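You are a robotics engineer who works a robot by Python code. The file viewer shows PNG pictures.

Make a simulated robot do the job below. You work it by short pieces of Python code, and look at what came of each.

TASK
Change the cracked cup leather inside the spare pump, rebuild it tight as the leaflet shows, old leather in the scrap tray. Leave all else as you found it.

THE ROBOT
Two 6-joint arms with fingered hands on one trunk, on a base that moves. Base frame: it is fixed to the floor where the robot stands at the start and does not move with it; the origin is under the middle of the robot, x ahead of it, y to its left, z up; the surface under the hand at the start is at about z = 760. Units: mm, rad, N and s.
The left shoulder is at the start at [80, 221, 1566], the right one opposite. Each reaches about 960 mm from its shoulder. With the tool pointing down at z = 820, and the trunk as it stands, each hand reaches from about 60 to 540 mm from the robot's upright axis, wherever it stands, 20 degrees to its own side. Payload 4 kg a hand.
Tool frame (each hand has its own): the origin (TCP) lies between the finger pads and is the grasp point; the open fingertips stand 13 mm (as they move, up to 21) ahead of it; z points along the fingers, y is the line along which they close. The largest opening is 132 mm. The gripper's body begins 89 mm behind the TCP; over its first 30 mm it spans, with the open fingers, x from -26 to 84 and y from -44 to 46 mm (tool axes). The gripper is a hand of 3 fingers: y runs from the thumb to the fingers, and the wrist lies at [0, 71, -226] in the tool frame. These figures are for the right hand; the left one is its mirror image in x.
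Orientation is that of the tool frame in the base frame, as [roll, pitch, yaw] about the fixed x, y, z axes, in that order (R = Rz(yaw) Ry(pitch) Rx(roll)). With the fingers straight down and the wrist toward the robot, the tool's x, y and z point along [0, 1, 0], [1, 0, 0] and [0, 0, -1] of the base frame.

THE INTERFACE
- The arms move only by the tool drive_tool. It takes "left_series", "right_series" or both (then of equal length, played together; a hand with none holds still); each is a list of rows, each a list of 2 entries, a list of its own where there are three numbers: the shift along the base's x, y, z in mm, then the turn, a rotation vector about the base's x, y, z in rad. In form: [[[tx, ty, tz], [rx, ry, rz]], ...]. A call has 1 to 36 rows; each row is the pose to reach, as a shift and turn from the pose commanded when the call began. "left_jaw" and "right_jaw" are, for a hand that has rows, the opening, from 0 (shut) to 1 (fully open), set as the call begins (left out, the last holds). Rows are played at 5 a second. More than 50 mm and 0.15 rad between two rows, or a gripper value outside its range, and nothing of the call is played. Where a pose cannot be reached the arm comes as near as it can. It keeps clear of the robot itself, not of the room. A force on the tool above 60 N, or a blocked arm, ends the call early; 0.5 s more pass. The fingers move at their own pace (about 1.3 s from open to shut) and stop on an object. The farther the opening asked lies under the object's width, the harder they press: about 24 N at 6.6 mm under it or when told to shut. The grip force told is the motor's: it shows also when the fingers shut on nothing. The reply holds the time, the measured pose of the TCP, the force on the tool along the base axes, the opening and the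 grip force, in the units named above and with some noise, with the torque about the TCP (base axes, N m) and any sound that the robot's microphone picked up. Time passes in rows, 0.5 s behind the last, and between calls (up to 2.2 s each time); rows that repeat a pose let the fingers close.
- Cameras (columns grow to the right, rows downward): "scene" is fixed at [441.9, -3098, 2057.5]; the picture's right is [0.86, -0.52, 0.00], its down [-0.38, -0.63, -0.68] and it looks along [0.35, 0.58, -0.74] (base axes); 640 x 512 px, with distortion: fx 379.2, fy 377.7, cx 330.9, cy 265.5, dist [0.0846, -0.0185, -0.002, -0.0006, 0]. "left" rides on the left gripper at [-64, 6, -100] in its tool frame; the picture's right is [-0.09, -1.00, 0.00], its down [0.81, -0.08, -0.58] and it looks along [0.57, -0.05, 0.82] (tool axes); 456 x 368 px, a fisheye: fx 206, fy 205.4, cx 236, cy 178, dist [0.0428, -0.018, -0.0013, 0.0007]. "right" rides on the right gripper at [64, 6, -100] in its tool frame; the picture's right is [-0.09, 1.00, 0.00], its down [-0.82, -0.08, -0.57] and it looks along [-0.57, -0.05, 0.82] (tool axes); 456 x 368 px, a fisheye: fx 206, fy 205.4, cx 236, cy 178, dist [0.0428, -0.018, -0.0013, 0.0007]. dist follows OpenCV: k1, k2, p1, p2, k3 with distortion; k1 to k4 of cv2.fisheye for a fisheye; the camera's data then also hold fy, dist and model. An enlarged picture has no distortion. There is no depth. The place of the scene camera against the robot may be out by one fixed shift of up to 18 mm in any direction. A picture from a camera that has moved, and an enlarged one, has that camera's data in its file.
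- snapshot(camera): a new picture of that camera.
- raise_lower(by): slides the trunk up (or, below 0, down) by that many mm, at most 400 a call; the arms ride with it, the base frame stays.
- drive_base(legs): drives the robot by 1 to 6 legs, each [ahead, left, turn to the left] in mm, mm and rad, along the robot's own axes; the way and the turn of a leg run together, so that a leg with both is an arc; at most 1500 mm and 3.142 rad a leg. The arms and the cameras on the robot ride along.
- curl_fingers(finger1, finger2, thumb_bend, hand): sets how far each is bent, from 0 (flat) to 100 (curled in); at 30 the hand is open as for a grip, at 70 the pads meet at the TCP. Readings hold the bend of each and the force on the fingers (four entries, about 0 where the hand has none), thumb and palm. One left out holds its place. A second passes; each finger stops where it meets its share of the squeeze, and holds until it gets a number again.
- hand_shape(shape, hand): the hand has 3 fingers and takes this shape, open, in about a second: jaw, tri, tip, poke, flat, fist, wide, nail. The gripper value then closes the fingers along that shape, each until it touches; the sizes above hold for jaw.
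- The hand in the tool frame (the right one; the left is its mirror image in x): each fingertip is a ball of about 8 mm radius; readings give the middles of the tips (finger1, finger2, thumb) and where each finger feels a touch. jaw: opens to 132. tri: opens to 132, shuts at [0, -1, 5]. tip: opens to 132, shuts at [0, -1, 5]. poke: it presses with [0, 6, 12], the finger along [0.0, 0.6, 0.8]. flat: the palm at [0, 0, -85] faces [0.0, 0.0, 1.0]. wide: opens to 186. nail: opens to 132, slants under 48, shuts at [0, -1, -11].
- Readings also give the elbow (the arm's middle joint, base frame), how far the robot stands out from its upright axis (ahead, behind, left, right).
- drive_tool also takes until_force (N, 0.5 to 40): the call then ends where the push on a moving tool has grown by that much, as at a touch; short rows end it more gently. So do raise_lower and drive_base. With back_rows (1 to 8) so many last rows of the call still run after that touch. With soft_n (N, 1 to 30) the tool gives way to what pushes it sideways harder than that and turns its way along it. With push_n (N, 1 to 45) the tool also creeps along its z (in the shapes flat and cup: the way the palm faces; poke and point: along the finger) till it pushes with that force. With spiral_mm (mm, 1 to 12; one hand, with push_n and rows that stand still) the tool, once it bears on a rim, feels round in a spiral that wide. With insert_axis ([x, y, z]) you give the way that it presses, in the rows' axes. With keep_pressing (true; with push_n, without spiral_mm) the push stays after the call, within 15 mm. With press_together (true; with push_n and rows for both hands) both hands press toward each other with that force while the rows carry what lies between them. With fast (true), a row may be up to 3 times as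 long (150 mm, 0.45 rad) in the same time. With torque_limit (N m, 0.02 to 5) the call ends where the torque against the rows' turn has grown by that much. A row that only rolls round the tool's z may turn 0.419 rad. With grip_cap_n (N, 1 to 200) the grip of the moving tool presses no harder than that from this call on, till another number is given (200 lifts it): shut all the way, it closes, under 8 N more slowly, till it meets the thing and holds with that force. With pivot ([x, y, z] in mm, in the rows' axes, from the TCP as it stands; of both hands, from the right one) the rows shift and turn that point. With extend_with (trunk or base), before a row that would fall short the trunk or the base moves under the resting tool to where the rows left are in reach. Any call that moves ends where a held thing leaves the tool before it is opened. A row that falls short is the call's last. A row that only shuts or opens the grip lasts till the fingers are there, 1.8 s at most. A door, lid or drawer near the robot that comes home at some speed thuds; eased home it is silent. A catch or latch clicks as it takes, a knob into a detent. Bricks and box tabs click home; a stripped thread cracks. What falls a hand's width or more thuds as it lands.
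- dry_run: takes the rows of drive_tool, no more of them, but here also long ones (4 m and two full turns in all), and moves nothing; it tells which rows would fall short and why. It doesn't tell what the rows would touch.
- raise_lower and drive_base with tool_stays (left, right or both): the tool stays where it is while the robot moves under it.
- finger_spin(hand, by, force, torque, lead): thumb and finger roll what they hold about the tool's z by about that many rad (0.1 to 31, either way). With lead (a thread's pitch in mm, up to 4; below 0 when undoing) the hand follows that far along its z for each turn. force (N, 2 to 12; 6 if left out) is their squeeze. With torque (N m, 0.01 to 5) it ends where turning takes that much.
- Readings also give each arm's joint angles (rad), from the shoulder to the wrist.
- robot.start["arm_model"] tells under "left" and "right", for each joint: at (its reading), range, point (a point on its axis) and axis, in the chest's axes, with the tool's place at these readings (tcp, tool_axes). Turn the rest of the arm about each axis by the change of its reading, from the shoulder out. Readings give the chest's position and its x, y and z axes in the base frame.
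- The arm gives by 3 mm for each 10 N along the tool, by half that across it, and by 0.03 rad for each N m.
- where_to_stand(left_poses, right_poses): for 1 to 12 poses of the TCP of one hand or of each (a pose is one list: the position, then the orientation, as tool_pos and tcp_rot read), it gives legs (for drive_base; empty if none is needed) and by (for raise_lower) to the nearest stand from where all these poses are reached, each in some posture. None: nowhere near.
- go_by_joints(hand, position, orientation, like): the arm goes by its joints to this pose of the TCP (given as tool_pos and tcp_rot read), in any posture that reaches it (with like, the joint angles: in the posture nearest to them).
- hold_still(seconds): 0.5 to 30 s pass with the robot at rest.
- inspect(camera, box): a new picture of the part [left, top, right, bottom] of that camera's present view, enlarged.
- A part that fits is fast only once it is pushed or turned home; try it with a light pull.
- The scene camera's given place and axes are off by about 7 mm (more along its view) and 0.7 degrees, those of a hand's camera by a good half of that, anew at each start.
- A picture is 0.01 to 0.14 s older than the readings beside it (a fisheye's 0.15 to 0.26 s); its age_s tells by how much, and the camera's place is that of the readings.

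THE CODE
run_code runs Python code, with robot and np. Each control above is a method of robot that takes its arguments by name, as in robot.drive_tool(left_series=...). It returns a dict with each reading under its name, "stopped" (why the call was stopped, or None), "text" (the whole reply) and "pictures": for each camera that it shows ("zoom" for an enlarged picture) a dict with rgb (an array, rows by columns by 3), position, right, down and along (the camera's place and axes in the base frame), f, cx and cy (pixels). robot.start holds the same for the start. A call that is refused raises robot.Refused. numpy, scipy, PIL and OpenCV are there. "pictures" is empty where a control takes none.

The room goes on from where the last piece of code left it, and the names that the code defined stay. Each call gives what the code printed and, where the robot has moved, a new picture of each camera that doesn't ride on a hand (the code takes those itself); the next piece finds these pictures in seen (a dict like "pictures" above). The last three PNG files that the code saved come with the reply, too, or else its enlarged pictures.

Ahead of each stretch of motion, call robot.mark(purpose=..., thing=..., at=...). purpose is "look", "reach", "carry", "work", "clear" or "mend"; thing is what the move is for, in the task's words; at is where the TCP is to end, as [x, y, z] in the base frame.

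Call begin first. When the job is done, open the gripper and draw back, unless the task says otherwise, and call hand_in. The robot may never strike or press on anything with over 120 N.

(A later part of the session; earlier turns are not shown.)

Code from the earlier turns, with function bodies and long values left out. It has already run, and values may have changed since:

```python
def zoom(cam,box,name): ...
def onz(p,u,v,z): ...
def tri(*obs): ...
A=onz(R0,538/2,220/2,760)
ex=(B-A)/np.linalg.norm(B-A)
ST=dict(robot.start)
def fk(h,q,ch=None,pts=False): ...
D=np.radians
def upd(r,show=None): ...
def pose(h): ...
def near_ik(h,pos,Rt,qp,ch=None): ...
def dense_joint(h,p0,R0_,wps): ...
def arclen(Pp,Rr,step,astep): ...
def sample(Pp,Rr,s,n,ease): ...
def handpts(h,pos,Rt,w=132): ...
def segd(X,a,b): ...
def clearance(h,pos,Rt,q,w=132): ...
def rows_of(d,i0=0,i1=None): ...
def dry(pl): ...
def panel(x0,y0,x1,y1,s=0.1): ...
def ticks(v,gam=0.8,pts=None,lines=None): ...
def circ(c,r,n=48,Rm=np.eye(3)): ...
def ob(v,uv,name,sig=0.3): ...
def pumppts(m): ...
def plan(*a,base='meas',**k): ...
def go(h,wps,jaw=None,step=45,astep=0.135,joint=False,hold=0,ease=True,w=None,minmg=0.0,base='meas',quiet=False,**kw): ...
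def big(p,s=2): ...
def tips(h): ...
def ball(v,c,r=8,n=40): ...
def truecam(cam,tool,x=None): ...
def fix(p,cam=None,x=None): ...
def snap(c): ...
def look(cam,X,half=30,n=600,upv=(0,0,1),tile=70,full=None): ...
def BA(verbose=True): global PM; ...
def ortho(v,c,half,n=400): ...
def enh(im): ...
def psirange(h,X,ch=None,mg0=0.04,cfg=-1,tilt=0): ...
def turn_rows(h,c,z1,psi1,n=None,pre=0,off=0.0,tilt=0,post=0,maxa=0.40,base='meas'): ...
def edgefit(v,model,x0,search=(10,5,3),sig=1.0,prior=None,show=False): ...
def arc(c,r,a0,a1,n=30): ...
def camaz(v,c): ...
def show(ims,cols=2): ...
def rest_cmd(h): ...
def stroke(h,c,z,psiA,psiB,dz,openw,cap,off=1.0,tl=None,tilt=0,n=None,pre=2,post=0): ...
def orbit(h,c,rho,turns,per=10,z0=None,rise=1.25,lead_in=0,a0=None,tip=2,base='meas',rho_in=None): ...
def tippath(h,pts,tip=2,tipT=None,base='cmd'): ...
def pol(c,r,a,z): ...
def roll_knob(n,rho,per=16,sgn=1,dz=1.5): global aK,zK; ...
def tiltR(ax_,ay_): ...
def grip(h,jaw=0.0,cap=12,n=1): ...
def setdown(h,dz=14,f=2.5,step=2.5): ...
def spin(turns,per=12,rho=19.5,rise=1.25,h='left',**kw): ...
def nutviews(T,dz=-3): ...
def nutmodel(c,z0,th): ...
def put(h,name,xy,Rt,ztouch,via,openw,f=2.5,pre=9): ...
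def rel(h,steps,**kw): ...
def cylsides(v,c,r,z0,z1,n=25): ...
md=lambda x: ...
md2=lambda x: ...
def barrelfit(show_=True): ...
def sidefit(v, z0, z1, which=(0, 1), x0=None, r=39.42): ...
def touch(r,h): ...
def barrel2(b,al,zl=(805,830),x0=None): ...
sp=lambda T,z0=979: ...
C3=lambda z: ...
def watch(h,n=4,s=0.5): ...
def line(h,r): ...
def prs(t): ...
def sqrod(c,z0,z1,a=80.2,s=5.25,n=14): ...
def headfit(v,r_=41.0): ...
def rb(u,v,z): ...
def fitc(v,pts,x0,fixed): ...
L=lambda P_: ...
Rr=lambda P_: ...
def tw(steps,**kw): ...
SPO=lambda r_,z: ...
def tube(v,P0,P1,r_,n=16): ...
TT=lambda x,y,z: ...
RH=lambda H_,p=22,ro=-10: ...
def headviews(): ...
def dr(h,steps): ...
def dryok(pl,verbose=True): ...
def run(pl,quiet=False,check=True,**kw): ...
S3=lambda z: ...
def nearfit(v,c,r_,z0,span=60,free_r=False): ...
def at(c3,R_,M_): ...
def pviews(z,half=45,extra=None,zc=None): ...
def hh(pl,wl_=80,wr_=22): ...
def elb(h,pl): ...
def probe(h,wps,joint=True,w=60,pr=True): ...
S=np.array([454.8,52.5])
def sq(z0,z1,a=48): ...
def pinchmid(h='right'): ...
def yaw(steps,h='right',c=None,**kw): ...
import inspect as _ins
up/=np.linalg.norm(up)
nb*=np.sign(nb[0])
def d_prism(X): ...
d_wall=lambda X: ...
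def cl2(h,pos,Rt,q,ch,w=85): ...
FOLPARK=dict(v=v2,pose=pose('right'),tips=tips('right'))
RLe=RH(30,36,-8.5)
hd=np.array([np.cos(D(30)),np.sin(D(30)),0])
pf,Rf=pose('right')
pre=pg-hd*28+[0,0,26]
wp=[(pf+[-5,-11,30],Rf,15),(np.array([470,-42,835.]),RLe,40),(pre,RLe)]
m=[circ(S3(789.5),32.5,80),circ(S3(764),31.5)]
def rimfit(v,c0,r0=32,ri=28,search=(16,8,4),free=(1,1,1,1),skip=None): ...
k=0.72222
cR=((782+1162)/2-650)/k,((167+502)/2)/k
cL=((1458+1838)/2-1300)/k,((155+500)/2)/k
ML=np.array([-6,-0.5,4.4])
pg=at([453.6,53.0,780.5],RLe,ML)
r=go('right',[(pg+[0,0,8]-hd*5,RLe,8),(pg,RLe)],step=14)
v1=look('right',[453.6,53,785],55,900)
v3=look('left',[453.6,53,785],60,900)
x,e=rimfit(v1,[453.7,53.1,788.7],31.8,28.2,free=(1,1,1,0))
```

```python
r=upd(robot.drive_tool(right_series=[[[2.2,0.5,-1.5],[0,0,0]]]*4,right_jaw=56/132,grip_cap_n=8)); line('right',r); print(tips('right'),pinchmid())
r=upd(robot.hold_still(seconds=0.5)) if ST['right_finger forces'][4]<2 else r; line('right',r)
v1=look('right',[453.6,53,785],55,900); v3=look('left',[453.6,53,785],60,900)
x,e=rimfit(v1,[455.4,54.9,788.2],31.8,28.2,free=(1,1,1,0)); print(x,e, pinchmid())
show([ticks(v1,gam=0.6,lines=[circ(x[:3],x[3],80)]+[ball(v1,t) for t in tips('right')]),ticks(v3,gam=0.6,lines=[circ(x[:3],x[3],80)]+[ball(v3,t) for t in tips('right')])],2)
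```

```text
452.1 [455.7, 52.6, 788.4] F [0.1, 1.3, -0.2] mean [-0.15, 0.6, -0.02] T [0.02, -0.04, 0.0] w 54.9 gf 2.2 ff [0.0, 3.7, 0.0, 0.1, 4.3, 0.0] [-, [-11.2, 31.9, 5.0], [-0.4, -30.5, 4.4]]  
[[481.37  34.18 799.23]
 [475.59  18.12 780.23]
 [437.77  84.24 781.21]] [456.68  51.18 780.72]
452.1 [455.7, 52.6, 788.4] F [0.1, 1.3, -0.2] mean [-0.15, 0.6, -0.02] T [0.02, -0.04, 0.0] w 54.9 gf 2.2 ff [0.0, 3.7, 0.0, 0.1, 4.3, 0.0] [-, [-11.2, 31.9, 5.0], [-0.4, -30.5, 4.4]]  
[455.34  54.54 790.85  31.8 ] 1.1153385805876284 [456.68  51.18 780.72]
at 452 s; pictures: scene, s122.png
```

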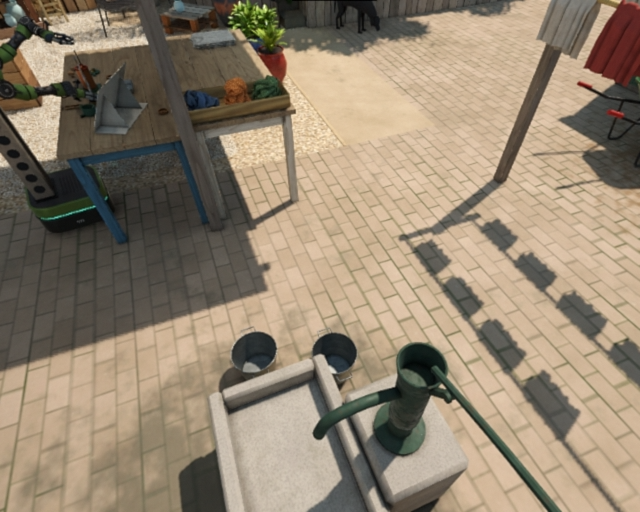

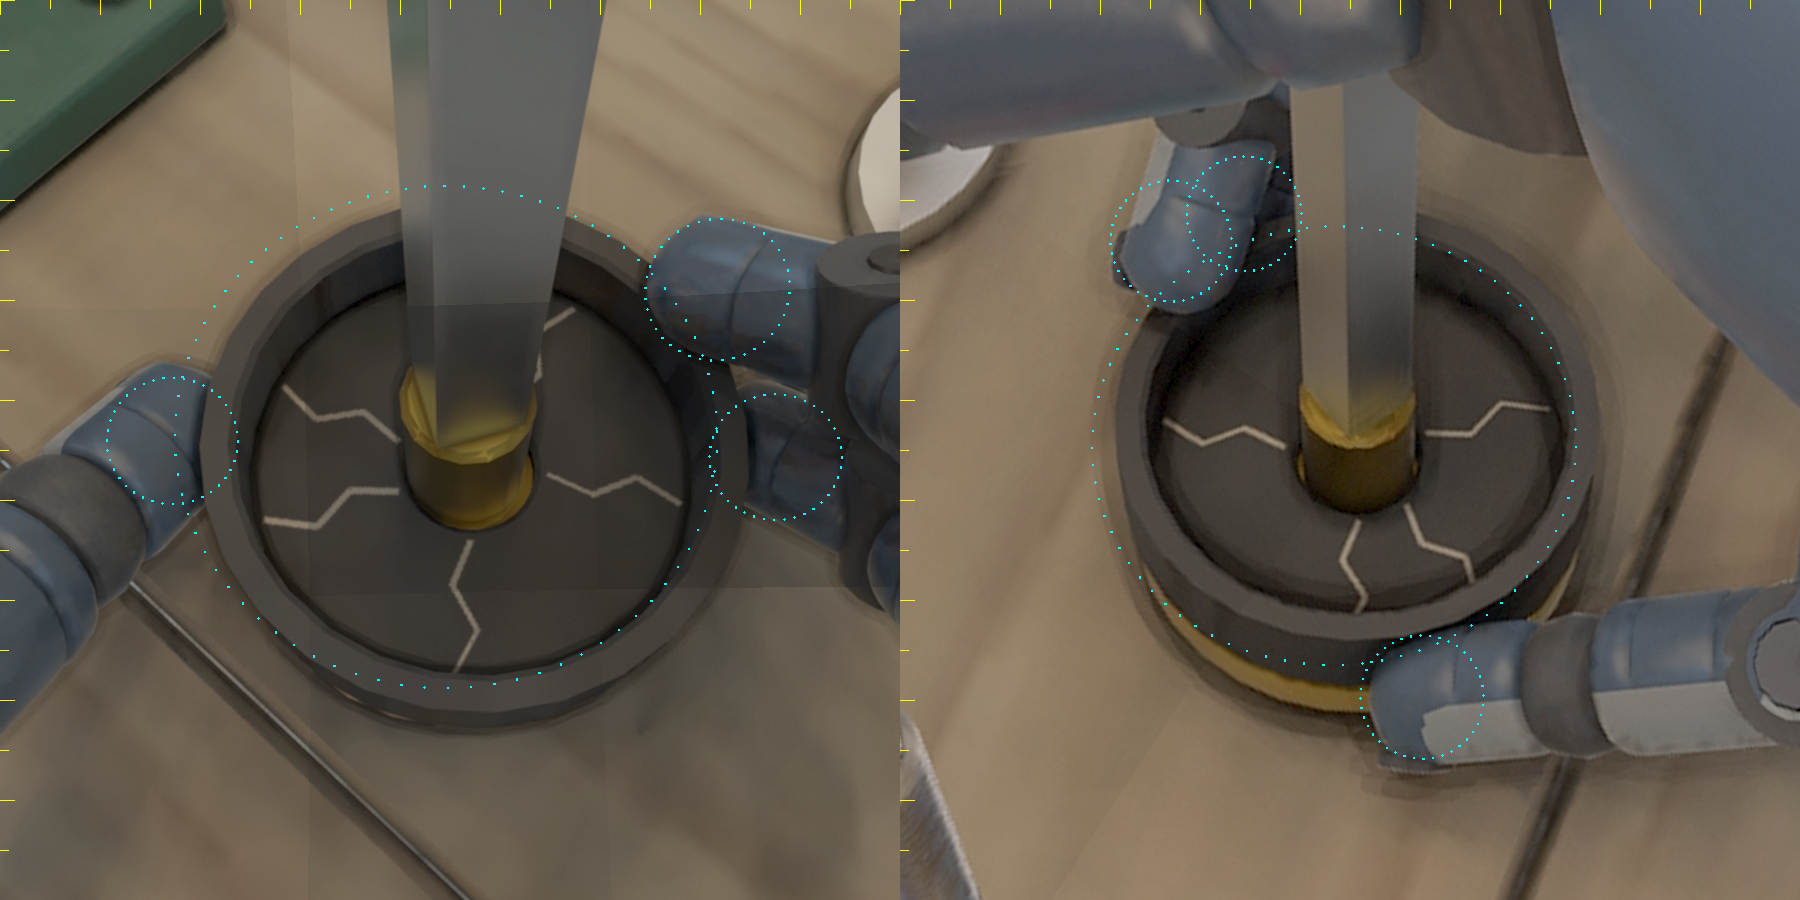

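```python
robot.mark(purpose='carry',thing='old cup leather',at=[655,165,785])
r=upd(robot.drive_tool(right_series=[[[-0.8*min(1,(i+1)/2),1.2*min(1,(i+1)/2),5.*(i+1)],[0,0,0]] for i in range(8)],until_force=2.5)); line('right',r)
v1=look('right',pinchmid(),55,900); v3=look('left',[453.6,53,795],60,900)
x,e=rimfit(v1,pinchmid()+[0,0,8],31.8,28.2,free=(1,1,1,0)); print(x,e, pinchmid())
show([ticks(v1,gam=0.6,lines=[circ(x[:3],x[3],80)]),ticks(v3,gam=0.6)],2)
```

```text
454.2 [455.2, 54.0, 826.9] F [0.4, 0.1, 0.1] mean  T [-0.03, -0.02, -0.06] w 56.3 gf 1.7 ff [0.1, 2.0, 0.0, 0.0, 2.0, 0.0] [-, [-10.4, 30.6, 5.2], [-1.7, -30.4, 5.2]]  
[454.71  52.42 829.37  31.8 ] 0.9922641429744357 [455.54  53.54 819.63]
at 454 s; pictures: scene, s123.png
```

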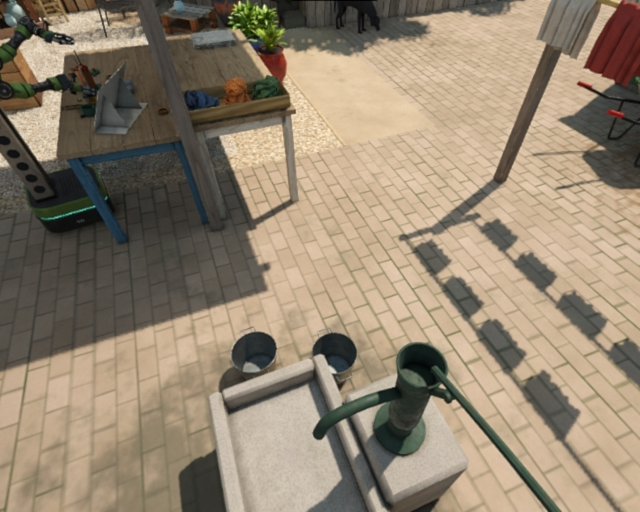

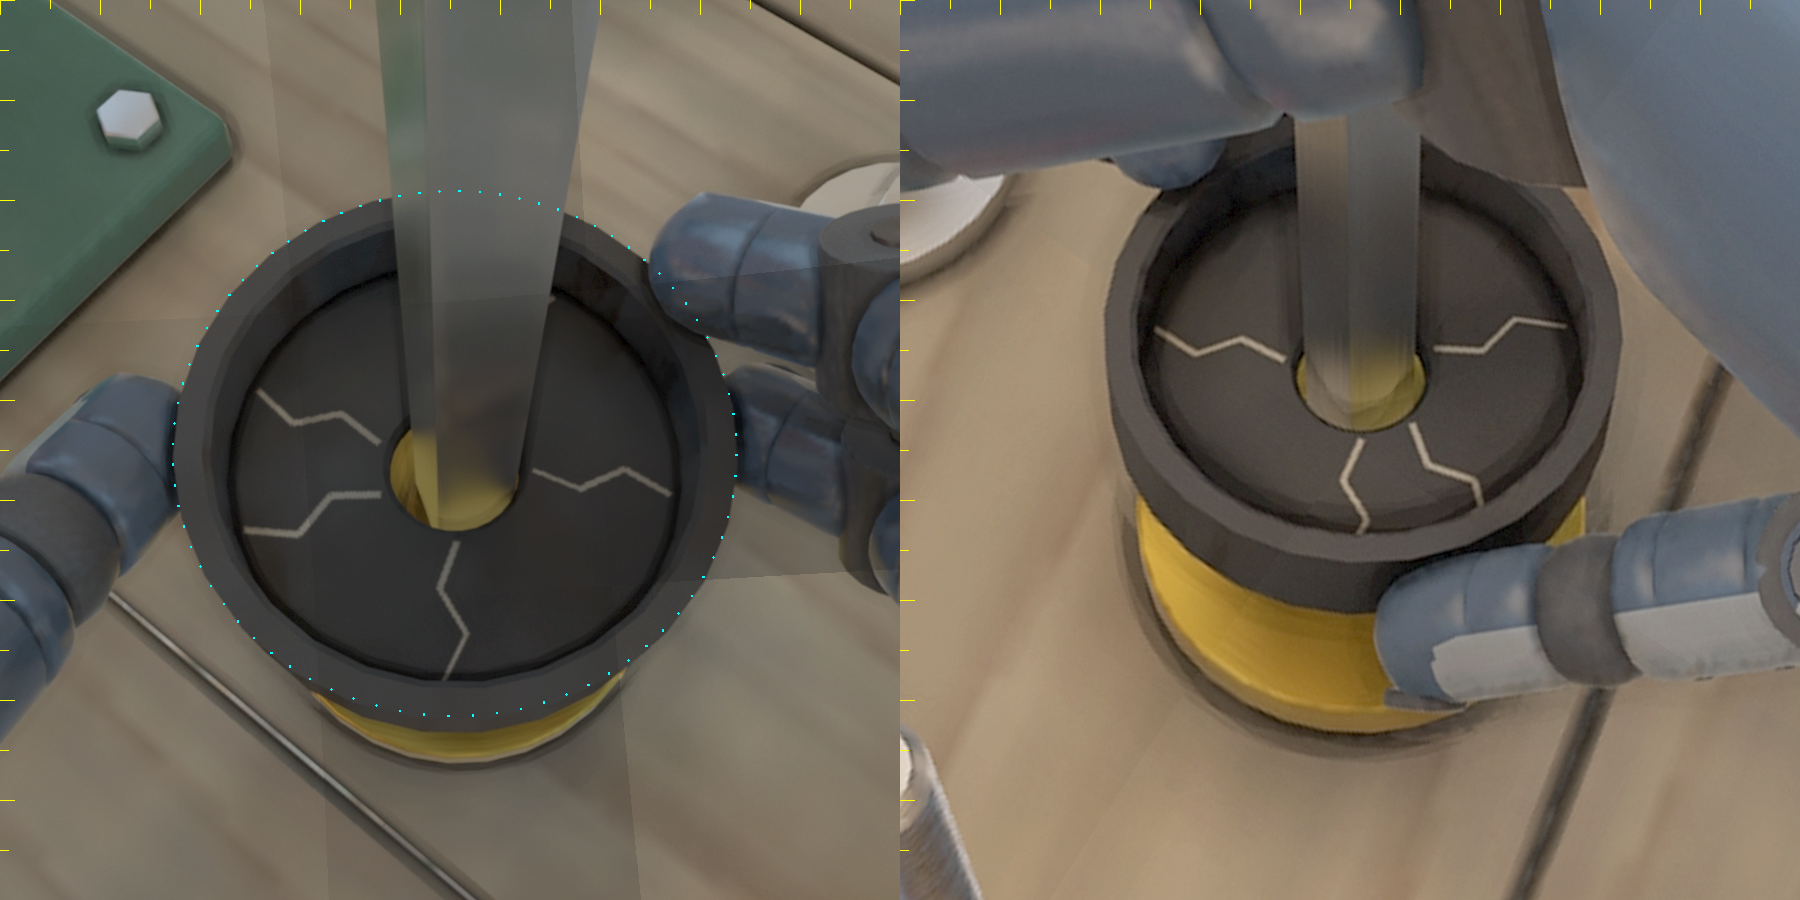

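```python
zs=[6,18,34,52,70,88,106,124,142,158,172,184,194,200]
rows=[[[0.5*min(1,z/30),-1.0*min(1,z/30),float(z)],[0,0,0]] for z in zs]
r=upd(robot.drive_tool(right_series=rows,right_jaw=51/132,grip_cap_n=7)); line('right',r)
v1=look('right',pinchmid(),55,900); v3=look('left',S3(1005),60,900); v4=look('right',[650,160,770],150,900); v5=look('left',S3(775),55,900)
OLDREF=dict(v=v1,pose=pose('right'),tips=tips('right'),left=v3)
show([ticks(v1,gam=0.6,pts=[S3(993)]),ticks(v3,gam=0.6,pts=[S3(993)]),ticks(v4,pts=[[655,165,762]]),ticks(v5,lines=[circ(S3(772),31.5)])],2)
```

```text
457.5 [455.6, 52.5, 1028.0] F [-0.8, -0.8, -0.8] mean  T [0.0, -0.01, 0.0] w 52.7 gf 6.8 ff [0.4, 5.7, 0.1, 0.1, 6.2, 0.0] [[6.7, 27.9, 13.5], [-11.5, 31.8, 4.2], [-1.0, -28.9, 3.8]]
at 457 s; pictures: scene, s124.png
```

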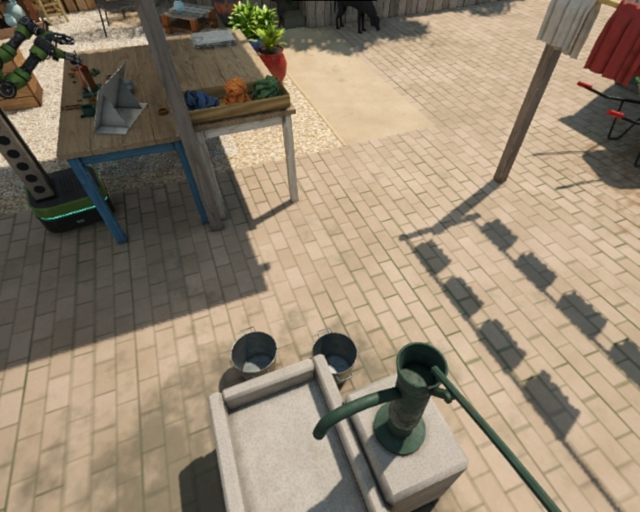

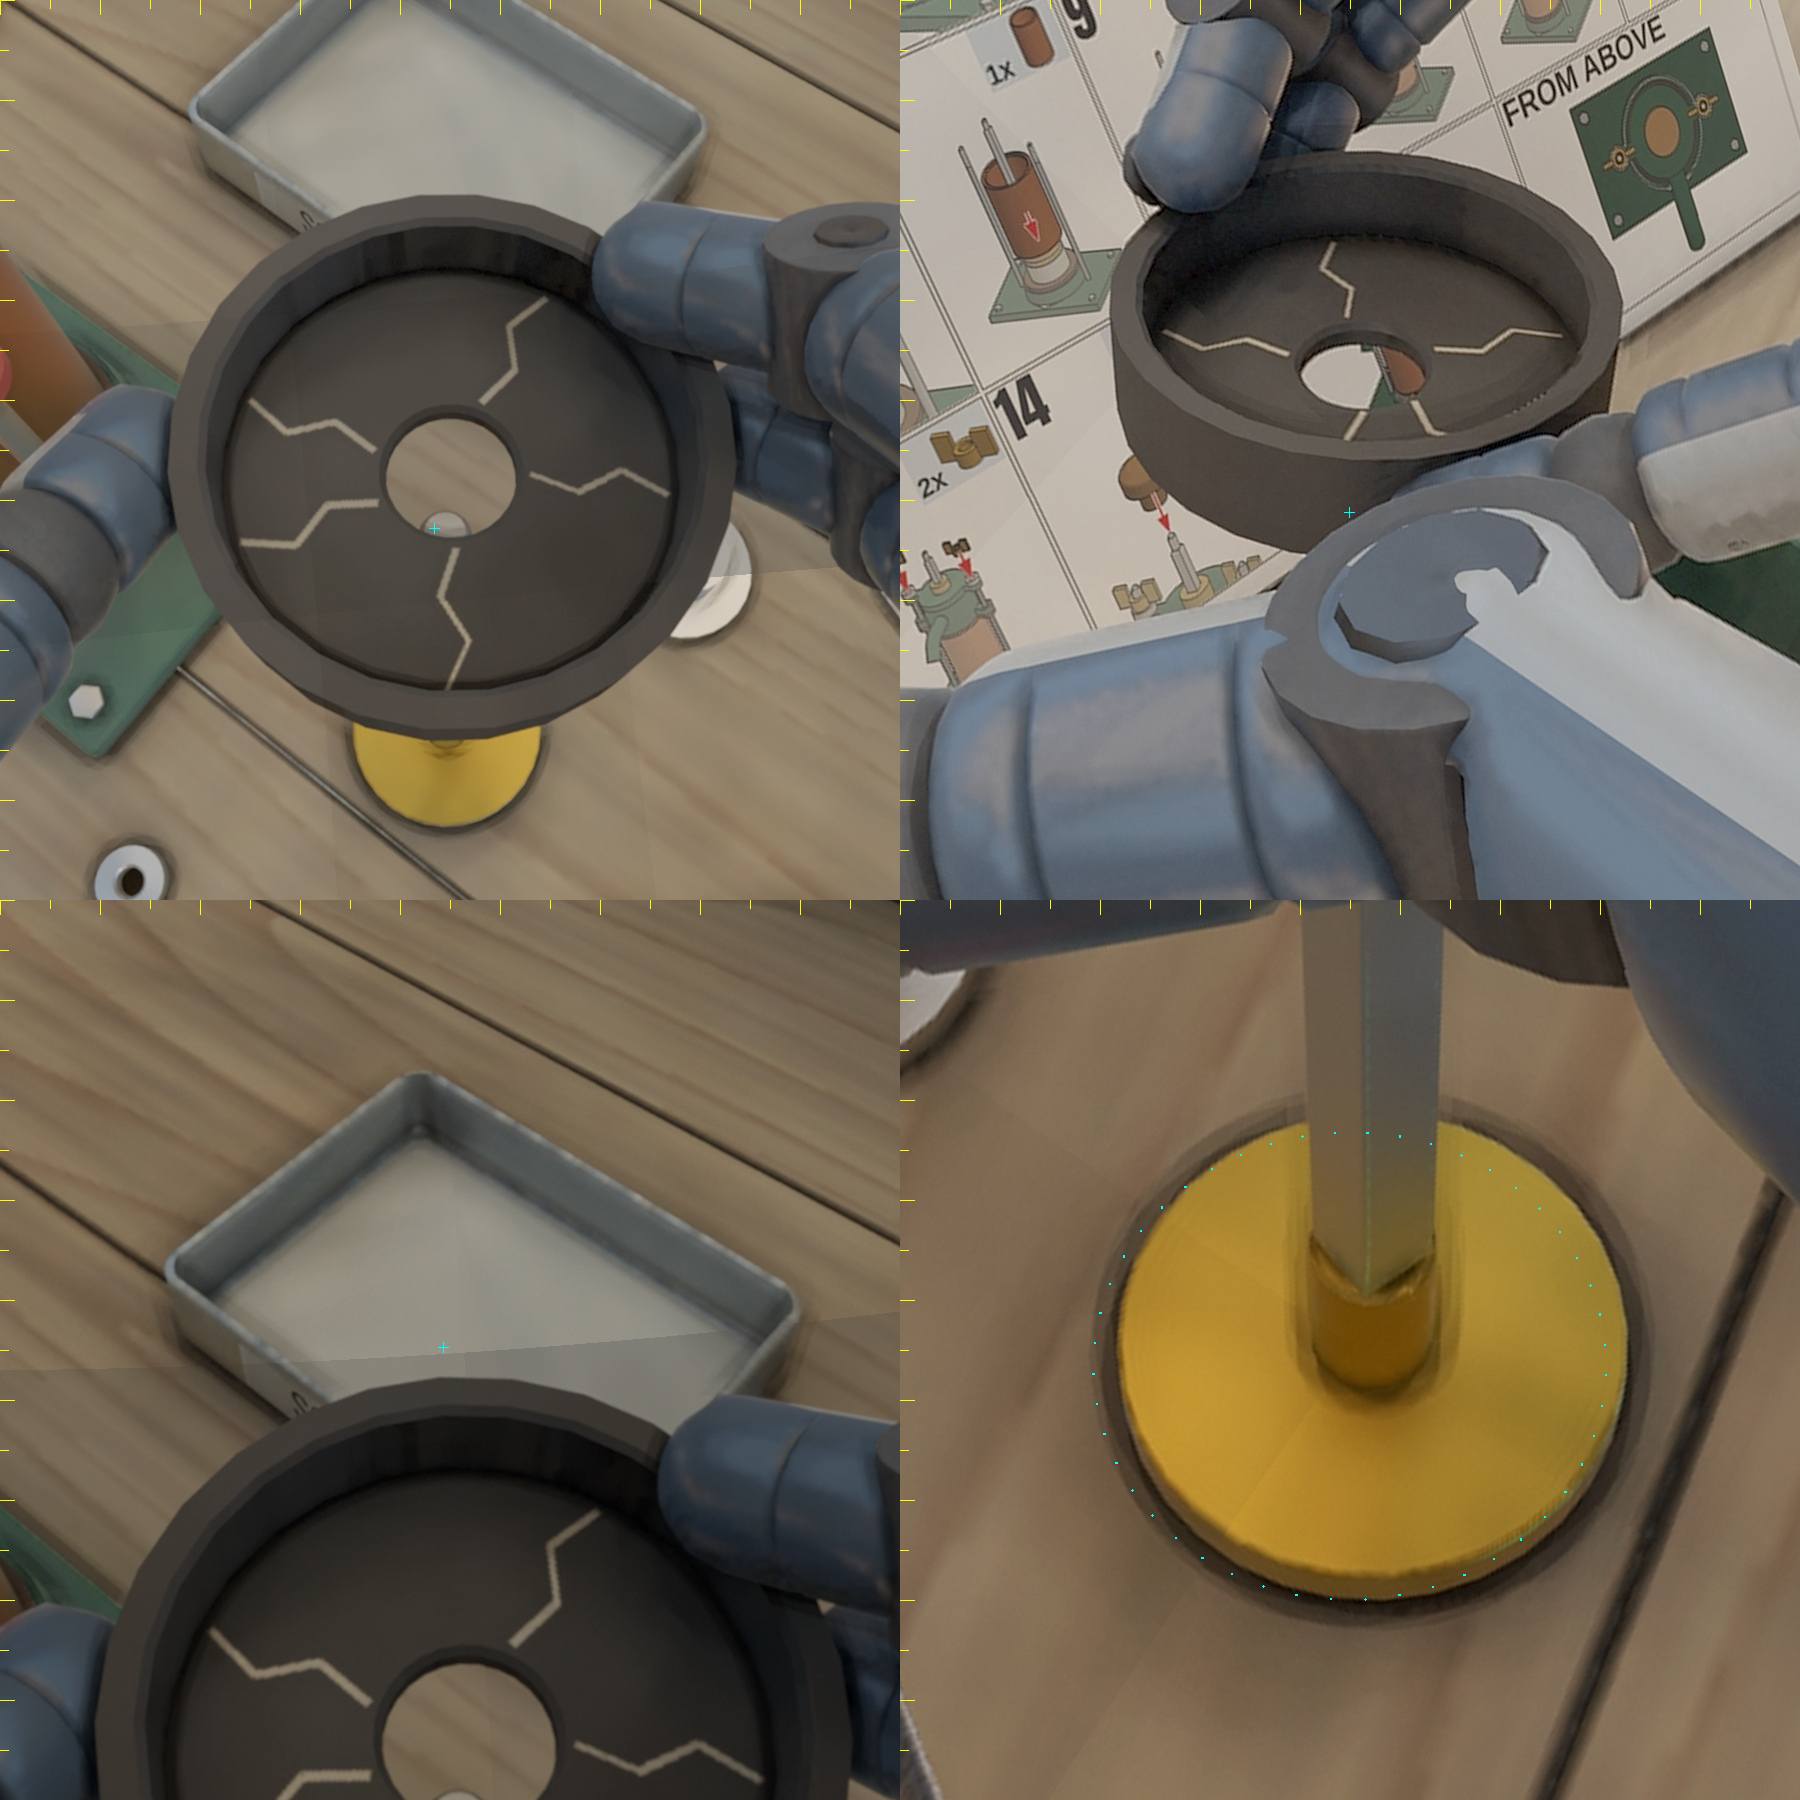

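```python
f4=fix(v4)
print([onz(f4,u,v,762).round(0) for u,v in ((418,235),(208,418),(768,445))],[onz(f4,u,v,787).round(0) for u,v in ((420,168),(163,372),(803,405))])
pr3,Rr3=pose('right')
for H_ in (35,42,50):
  for xy in ((650,160),(650,150)):
    Rp=RH(H_,36,-8.5)
    wp=[([xy[0]-15,xy[1]-10,1015],Rp,90),([xy[0],xy[1],792],Rp)]
    print(H_,xy,end=''); pl,ok=probe('right',wp,joint=False,w=75); print('   hh',min(hh(pl,26,55)))
```

```text
[array([738., 223., 762.]), array([626., 242., 762.]), array([710.,  69., 762.])] [array([747., 227., 787.]), array([621., 252., 787.]), array([711.,  62., 787.])]
35 (650, 160)  ok 11 {'pump': 75, 'rod': 127, 'rodA': 43, 'rodB': 125, 'knob': 373, 'head': 131, 'piston': 23, 'table': 15, 'leaflet': 79} 0.39
   hh 49
35 (650, 150)  ok 11 {'pump': 79, 'rod': 131, 'rodA': 47, 'rodB': 133, 'knob': 381, 'head': 126, 'piston': 31, 'table': 15, 'leaflet': 74} 0.39
   hh 53
42 (650, 160)  ok 11 {'pump': 75, 'rod': 133, 'rodA': 45, 'rodB': 129, 'knob': 379, 'head': 146, 'piston': 39, 'table': 32, 'leaflet': 67} -9
   hh 52
42 (650, 150)  ok 11 {'pump': 80, 'rod': 131, 'rodA': 48, 'rodB': 137, 'knob': 387, 'head': 138, 'piston': 38, 'table': 15, 'leaflet': 54} 0.35
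   hh 56
50 (650, 160)Traceback (most recent call last):
  File "code189", line 9, in <module>
    print(H_,xy,end=''); pl,ok=probe('right',wp,joint=False,w=75); print('   hh',min(hh(pl,26,55)))
                               ~~~~~^^^^^^^^^^^^^^^^^^^^^^^^^^^^^
  File "code159", line 8, in probe
    if pr: print('  FAIL row',i+1,'of',len(pl[h]['P']),pl[h]['P'][i].round(0),q.round(2),fk(h,q,pts=True)[2][2].round(0),bad[0][bad[0].find('('):][:80])
                                                                              ^^^^^^^
AttributeError: 'NoneType' object has no attribute 'round'
at 457 s; pictures: scene
```

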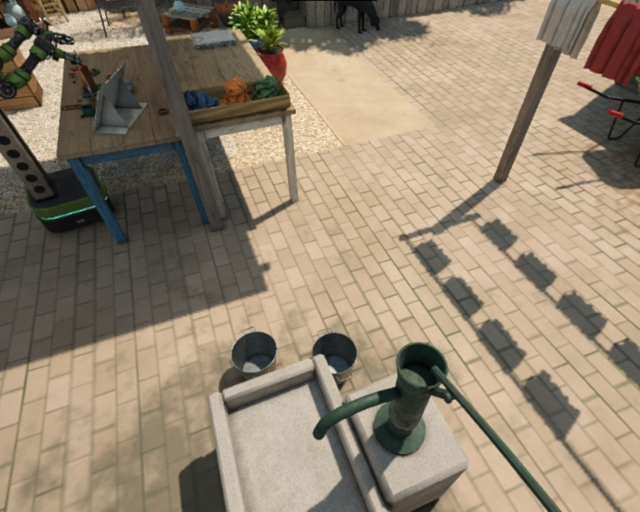

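```python
TC=np.array([668.,155]); tx=np.array([np.cos(D(-9.8)),np.sin(D(-9.8))]); ty=np.array([-tx[1],tx[0]])
def d_tray(X):
    u=np.abs((X[:,:2]-TC)@tx)-59; v=np.abs((X[:,:2]-TC)@ty)-81
    d=np.where((u<0)&(v<0),np.minimum(-u,-v),np.hypot(np.maximum(u,0),np.maximum(v,0)))
    return np.hypot(np.maximum(d-2,0),np.maximum(X[:,2]-788,0))
def finehand(h,p,Rt,w):
    X,r=handpts(h,p,Rt,w); XX=[X];RR=[r]
    for a_,b_ in ((0,3),(1,4),(2,5),(3,6),(4,7),(5,8)):
        for u in (.25,.5,.75): XX.append([X[a_]*(1-u)+X[b_]*u]); RR.append([r[a_]*(1-u)+r[b_]*u])
    return np.concatenate(XX),np.concatenate(RR)
q0=np.array(ST['right_joint angles']); out=[]
for p_ in (36,42,48):
  best=[]
  for H_ in range(15,50,5):
    for x in range(655,690,5):
      for y in range(115,165,10):
        Rp=RH(H_,p_,-8.5); P_=at([x,y,773],Rp,ML); q,mg=near_ik('right',P_,Rp,q0)
        if q is None or q[3]<0.35: continue
        X,rr=finehand('right',P_,Rp,72); c=clearance('right',P_,Rp,q,72)
        dl=d_tray(np.array([[x,y,770.]]))[0]-33
        best.append((round(min((d_tray(X)-rr).min(),dl,c['piston']/3,c['leaflet']/3),1),H_,x,y,round(c['piston']),round(c['leaflet']),round(mg,2),round(q[3],2)))
  print(p_,sorted(best)[::-1][:4])
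```

```text
36 [(np.float64(-2.5), 20, 675, 145, 4, 90, 0.4, np.float64(0.43)), (np.float64(-2.9), 15, 680, 145, -9, 101, 0.37, np.float64(0.41)), (np.float64(-3.5), 15, 675, 145, -10, 104, 0.45, np.float64(0.48)), (np.float64(-3.8), 15, 670, 145, -12, 108, 0.5, np.float64(0.54))]
42 [(np.float64(0.9), 20, 675, 145, 7, 92, 0.4, np.float64(0.43)), (np.float64(-0.8), 20, 670, 145, 4, 95, 0.47, np.float64(0.5)), (np.float64(-1.1), 15, 680, 145, -3, 101, 0.38, np.float64(0.41)), (np.float64(-1.7), 20, 670, 155, -2, 101, 0.39, np.float64(0.43))]
48 [(np.float64(3.1), 20, 670, 145, 11, 96, 0.4, np.float64(0.44)), (np.float64(0.8), 15, 675, 145, 2, 105, 0.39, np.float64(0.42)), (np.float64(0.7), 20, 665, 145, 7, 99, 0.47, np.float64(0.51)), (np.float64(-0.3), 20, 665, 155, 2, 105, 0.39, np.float64(0.43))]
at 457 s; pictures: none, as the robot has not moved
```

```python
for nm,ch in (('here',None),('ahead',(np.array([202.,-59,1420]),np.eye(3)))):
 for p_ in (42,48,54,60):
  best=[]; zc=773+30*np.sin(D(p_-36+6))
  for H_ in range(15,60,5):
    for x in range(650,690,5):
      for y in range(115,175,10):
        Rp=RH(H_,p_,-8.5); P_=at([x,y,zc],Rp,ML); q,mg=near_ik('right',P_,Rp,q0,ch)
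        if q is None or q[3]<0.35 or mg<0.15: continue
        X,rr=finehand('right',P_,Rp,72); J=fk('right',q,ch,pts=True)[2]
        Xa=np.r_[X,[J[2]+(J[4]-J[2])*u for u in np.linspace(0,1,10)]]; ra=np.r_[rr,[55]*10]
        cp=(segd(Xa,S3(760),S3(993))-ra-7).min(); cf=(d_prism(Xa)-ra).min()
        dl=d_tray(np.array([[x,y,770.]]))[0]-33
        best.append((round(float(min((d_tray(X)-rr).min(),dl,cp/3,cf/3)),1),H_,x,y,round(cp),round(cf),round(mg,2),round(float(q[3]),2)))
  print(nm,p_,round(zc),sorted(best)[::-1][:3])
```

```text
here 42 779 [(5.2, 25, 675, 145, 19, 81, 0.41, 0.44), (3.7, 25, 670, 145, 17, 85, 0.48, 0.51), (2.9, 20, 680, 145, 9, 91, 0.42, 0.45)]
here 48 782 [(7.1, 25, 670, 145, 21, 88, 0.45, 0.48), (5.7, 25, 665, 145, 18, 91, 0.51, 0.54), (5.5, 25, 670, 155, 17, 94, 0.36, 0.4)]
here 54 785 [(9.4, 25, 665, 145, 28, 94, 0.41, 0.45), (7.6, 30, 665, 135, 44, 77, 0.37, 0.4), (7.2, 20, 670, 145, 22, 102, 0.43, 0.46)]
here 60 788 [(9.9, 20, 660, 145, 30, 109, 0.4, 0.44), (8.5, 25, 660, 135, 42, 93, 0.38, 0.42), (8.4, 15, 665, 145, 25, 115, 0.4, 0.44)]
ahead 42 779 [(6.1, 20, 675, 155, 21, 100, 1.0, 1.22), (5.8, 20, 680, 165, 20, 104, 1.0, 1.17), (5.7, 20, 675, 145, 27, 94, 1.02, 1.25)]
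ahead 48 782 [(9.5, 20, 670, 145, 33, 100, 1.03, 1.28), (8.6, 25, 670, 145, 44, 88, 1.06, 1.27), (8.6, 20, 670, 155, 26, 106, 1.02, 1.25)]
ahead 54 785 [(11.9, 20, 665, 145, 36, 105, 1.04, 1.29), (11.1, 20, 670, 155, 33, 109, 1.04, 1.25), (11.0, 25, 670, 165, 39, 106, 1.05, 1.21)]
ahead 60 788 [(13.9, 20, 665, 155, 42, 112, 1.05, 1.24), (13.4, 20, 665, 145, 46, 107, 1.07, 1.27), (12.7, 25, 665, 155, 49, 104, 1.04, 1.23)]
at 457 s; pictures: none, as the robot has not moved
```

```python
Rp=RH(27,52,-8.5); P_=at([667,141,797],Rp,ML); print(P_)
wp=[([640,130,1020],RH(28,45,-8.5),100),(P_,Rp)]
pl,ok=probe('right',wp,joint=False,w=60); print(min(hh(pl,26,55))); assert ok and pl['right']['cl']['piston']>15
r=go('right',wp); line('right',r)
v1=look('right',[667,141,775],90,900); v3=look('left',[667,141,775],90,900)
show([ticks(v1),ticks(v3)],2)
```

```text
[668.63 142.27 804.17]
  ok 10 {'pump': 95, 'rod': 164, 'rodA': 57, 'rodB': 144, 'knob': 399, 'head': 191, 'piston': 34, 'table': 27, 'leaflet': 92} 0.39
54
right rows 10 min margin 0.39@0 max dq 0.22 q [-0.44  0.64  0.    0.59  0.92 -0.95  0.7 ] {'rodA': 59, 'piston': 32, 'table': 27}
right t 460.6 pos [669.  142.9 802.1] rpy [173.6 -37.5  37.6] F [-0.6, -0.3, 0.7] T [0.0, -0.01, 0.01] w 52.7 gf 6.6 ff [0.3, 5.6, 0.0, 0.0, 5.9, 0.0] | stopped: None
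   ["right joints allow a turn about the tool's z of: [1.222, -1.047]", 'stops so far: 2, the hardest at 91 N']
460.6 [669.0, 142.9, 802.1] F [-0.6, -0.3, 0.7] mean  T [0.0, -0.01, 0.01] w 52.7 gf 6.6 ff [0.3, 5.6, 0.0, 0.0, 5.9, 0.0] [[7.0, 28.5, 14.1], [-10.5, 31.8, 4.4], [-1.2, -28.1, 3.5]]
at 461 s; pictures: scene, s125.png
```

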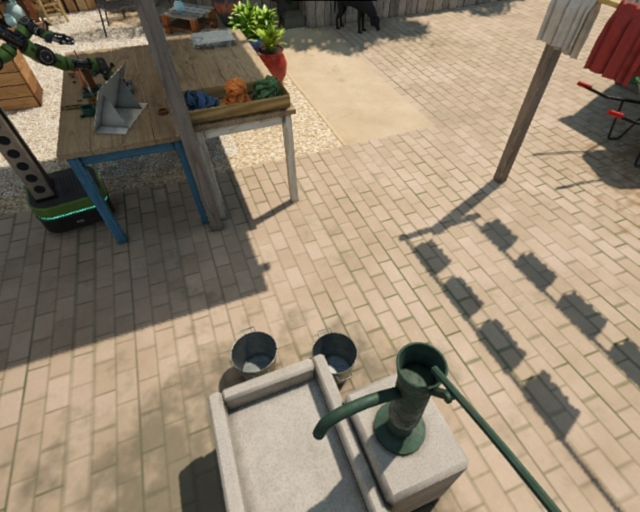

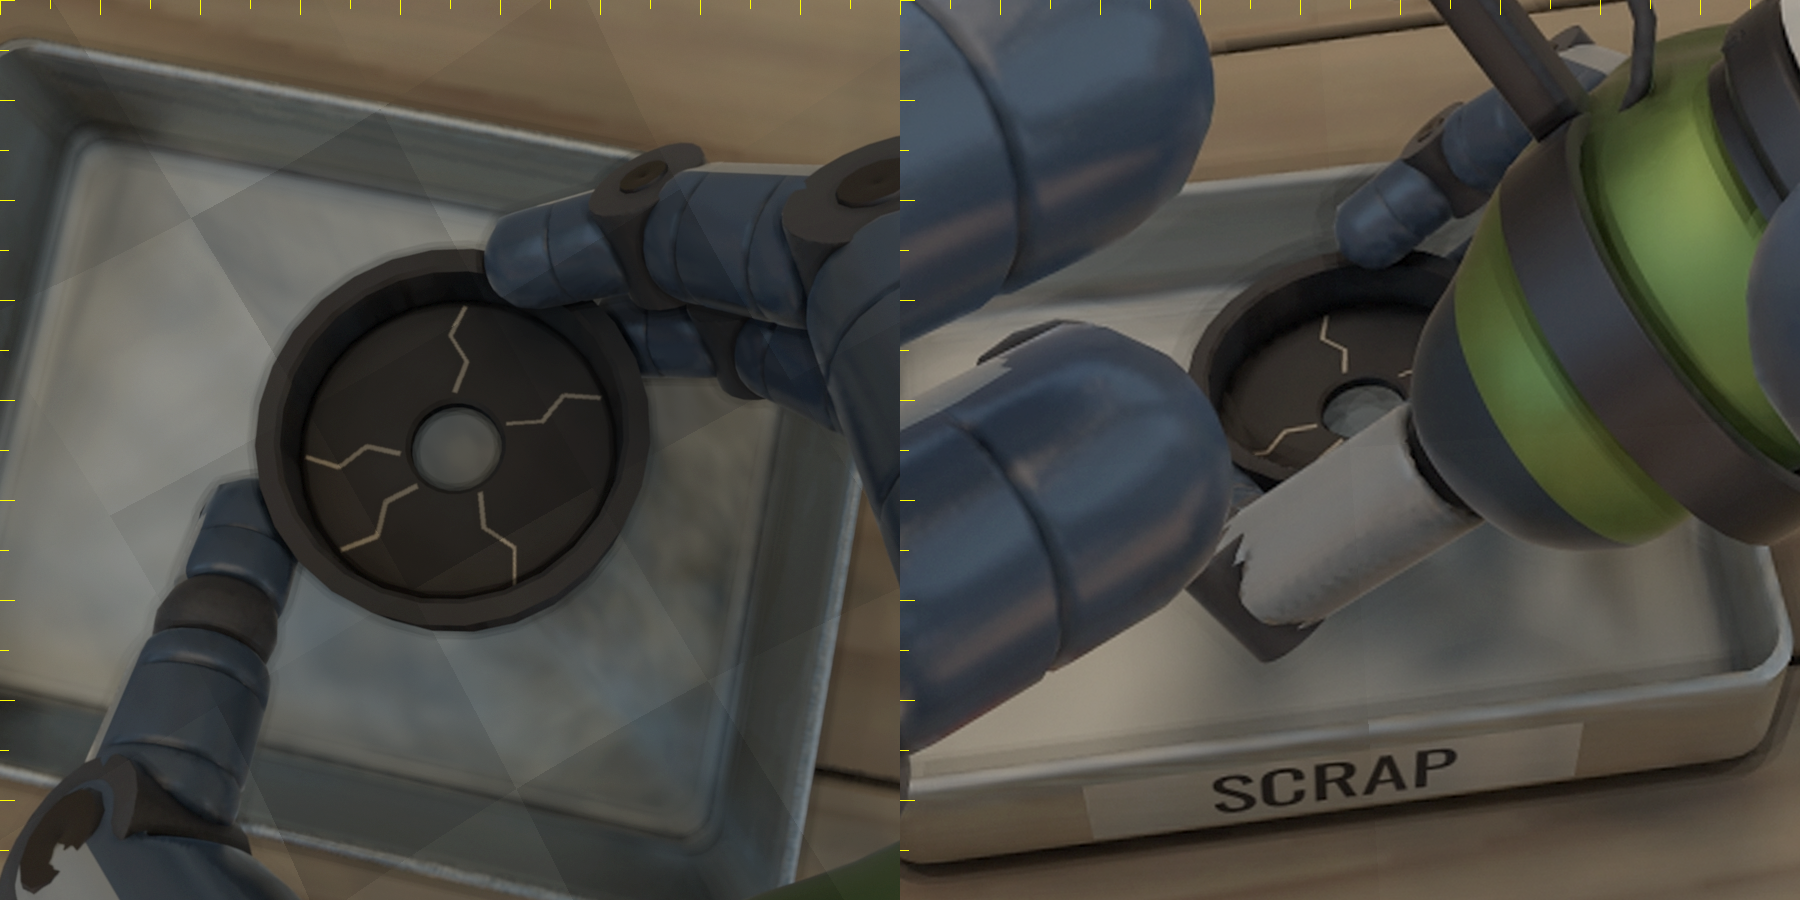

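```python
r=setdown('right',13,f=1.5); line('right',r)
robot.mark(purpose='clear',thing='old cup leather',at=[655,130,900])
r=upd(robot.drive_tool(right_series=[[[0,0,0],[0,0,0]]],right_jaw=70/132,grip_cap_n=200)); line('right',r)
v1=look('right',[667,141,775],90,900)
z2=zoom('scene',[0,140,160,268],'z2.png')
show([ticks(v1),ticks(z2,gam=0.7)],2)
```

```text
right t 462.3 pos [668.7 143.9 791.6] rpy [173.6 -37.5  37.7] F [0.4, 0.3, -0.2] T [0.02, 0.0, 0.01] w 52.7 gf 6.6 ff [0.3, 5.6, 0.0, 0.1, 5.9, 0.0] | stopped: None
   ["right joints allow a turn about the tool's z of: [1.222, -0.524]", 'stops so far: 2, the hardest at 91 N']
462.3 [668.7, 143.9, 791.6] F [0.4, 0.3, -0.2] mean  T [0.02, 0.0, 0.01] w 52.7 gf 6.6 ff [0.3, 5.6, 0.0, 0.1, 5.9, 0.0] [[7.2, 27.4, 14.1], [-11.8, 31.8, 5.2], [-0.9, -28.8, 3.8]]  
463.4 [668.9, 143.9, 791.8] F [0.2, -0.7, 0.4] mean [-0.04, -0.02, -0.2] T [0.01, 0.0, 0.01] w 70.5 gf 0.1 ff [0.0, 0.0, 0.0, 0.1, 0.1, 0.1]
at 463 s; pictures: scene, z2.png, s126.png
```

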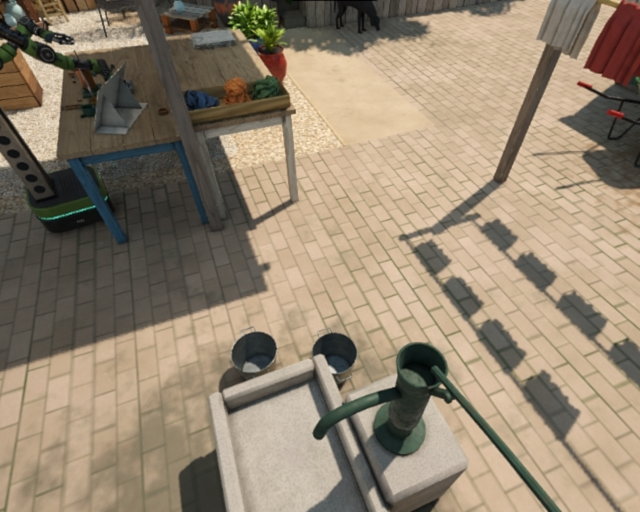

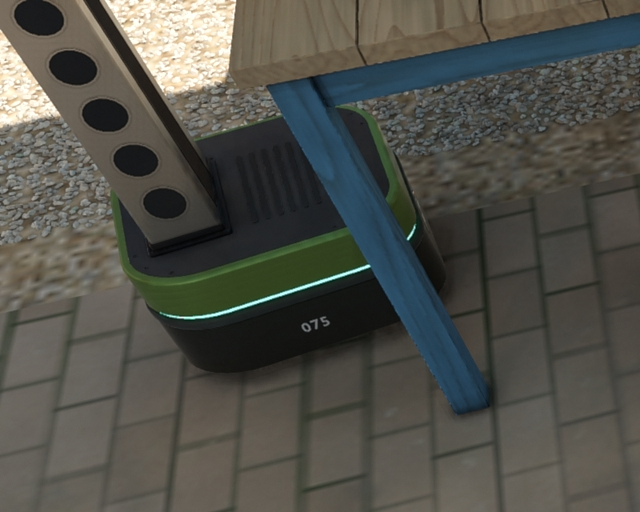

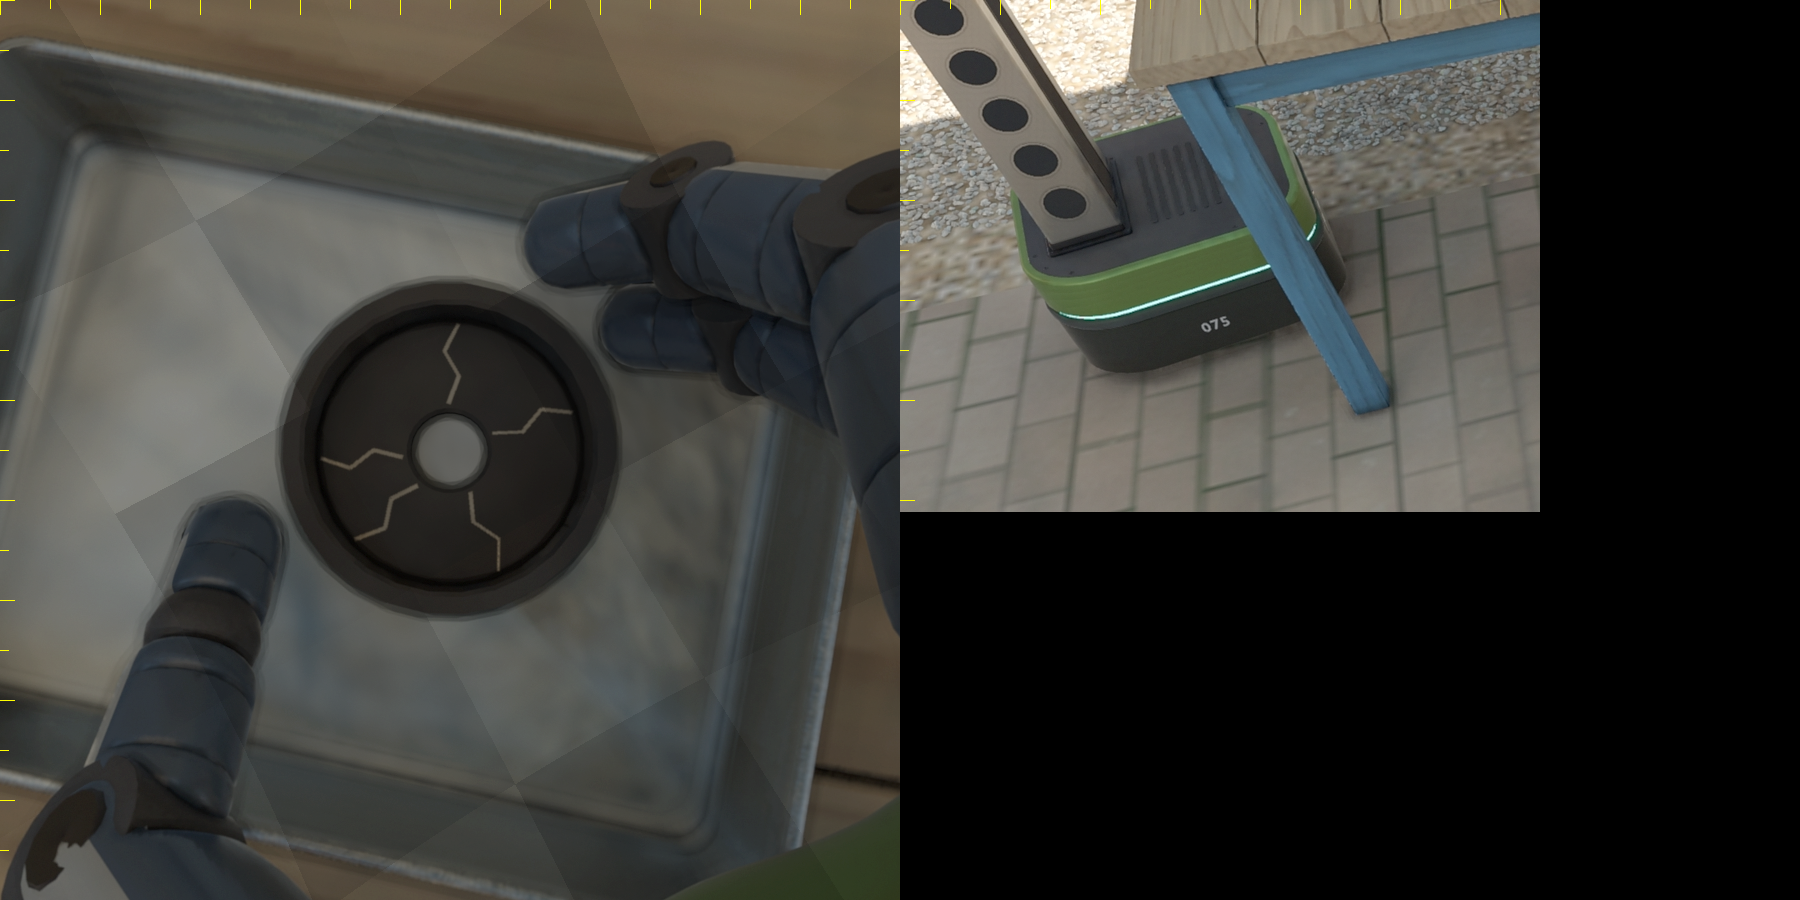

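```python
print('leg',[onz(z2,u,v,0).round(0) for u,v in ((455,413),(490,406),(490,385))])
print('base bottom',[onz(z2,u,v,25).round(0) for u,v in ((215,372),(300,353),(390,325),(447,280))])
print('base top',[onz(z2,u,v,z).round(0) for z in (280,320) for u,v in ((175,283),(340,238),(345,105),(205,137))])
print('column',[onz(z2,u,v,300).round(0) for u,v in ((150,248),(222,228),(210,160))])
print('table corner',onz(z2,229,72,760).round(0))
z3=zoom('scene',[130,85,190,133],'z3.png')
z4=zoom('scene',[90,55,170,139],'z4.png')
show([ticks(z3,pts=[[805,-308,777]]),ticks(z4,pts=[A,A+ex*420,A+up*304,A+ex*420+up*304,A+nb*190,A+nb*190+ex*420])],2)
```

```text
leg [array([ 160., -451.,    0.]), array([ 221., -465.,    0.]), array([ 234., -404.,    0.])]
base bottom [array([-210., -123.,   25.]), array([ -62., -149.,   25.]), array([ 103., -152.,   25.]), array([228., -64.,  25.])]
base top [array([-164., -201.,  280.]), array([ 110., -215.,  280.]), array([188., 249., 280.]), array([-69., 272., 280.]), array([-150., -266.,  320.]), array([ 117., -280.,  320.]), array([194., 173., 320.]), array([-57., 196., 320.])]
column [array([-186., -100.,  300.]), array([ -67., -103.,  300.]), array([-63., 144., 300.])]
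table corner [ 119. -467.  760.]
at 463 s; pictures: z3.png, z4.png, s127.png
```

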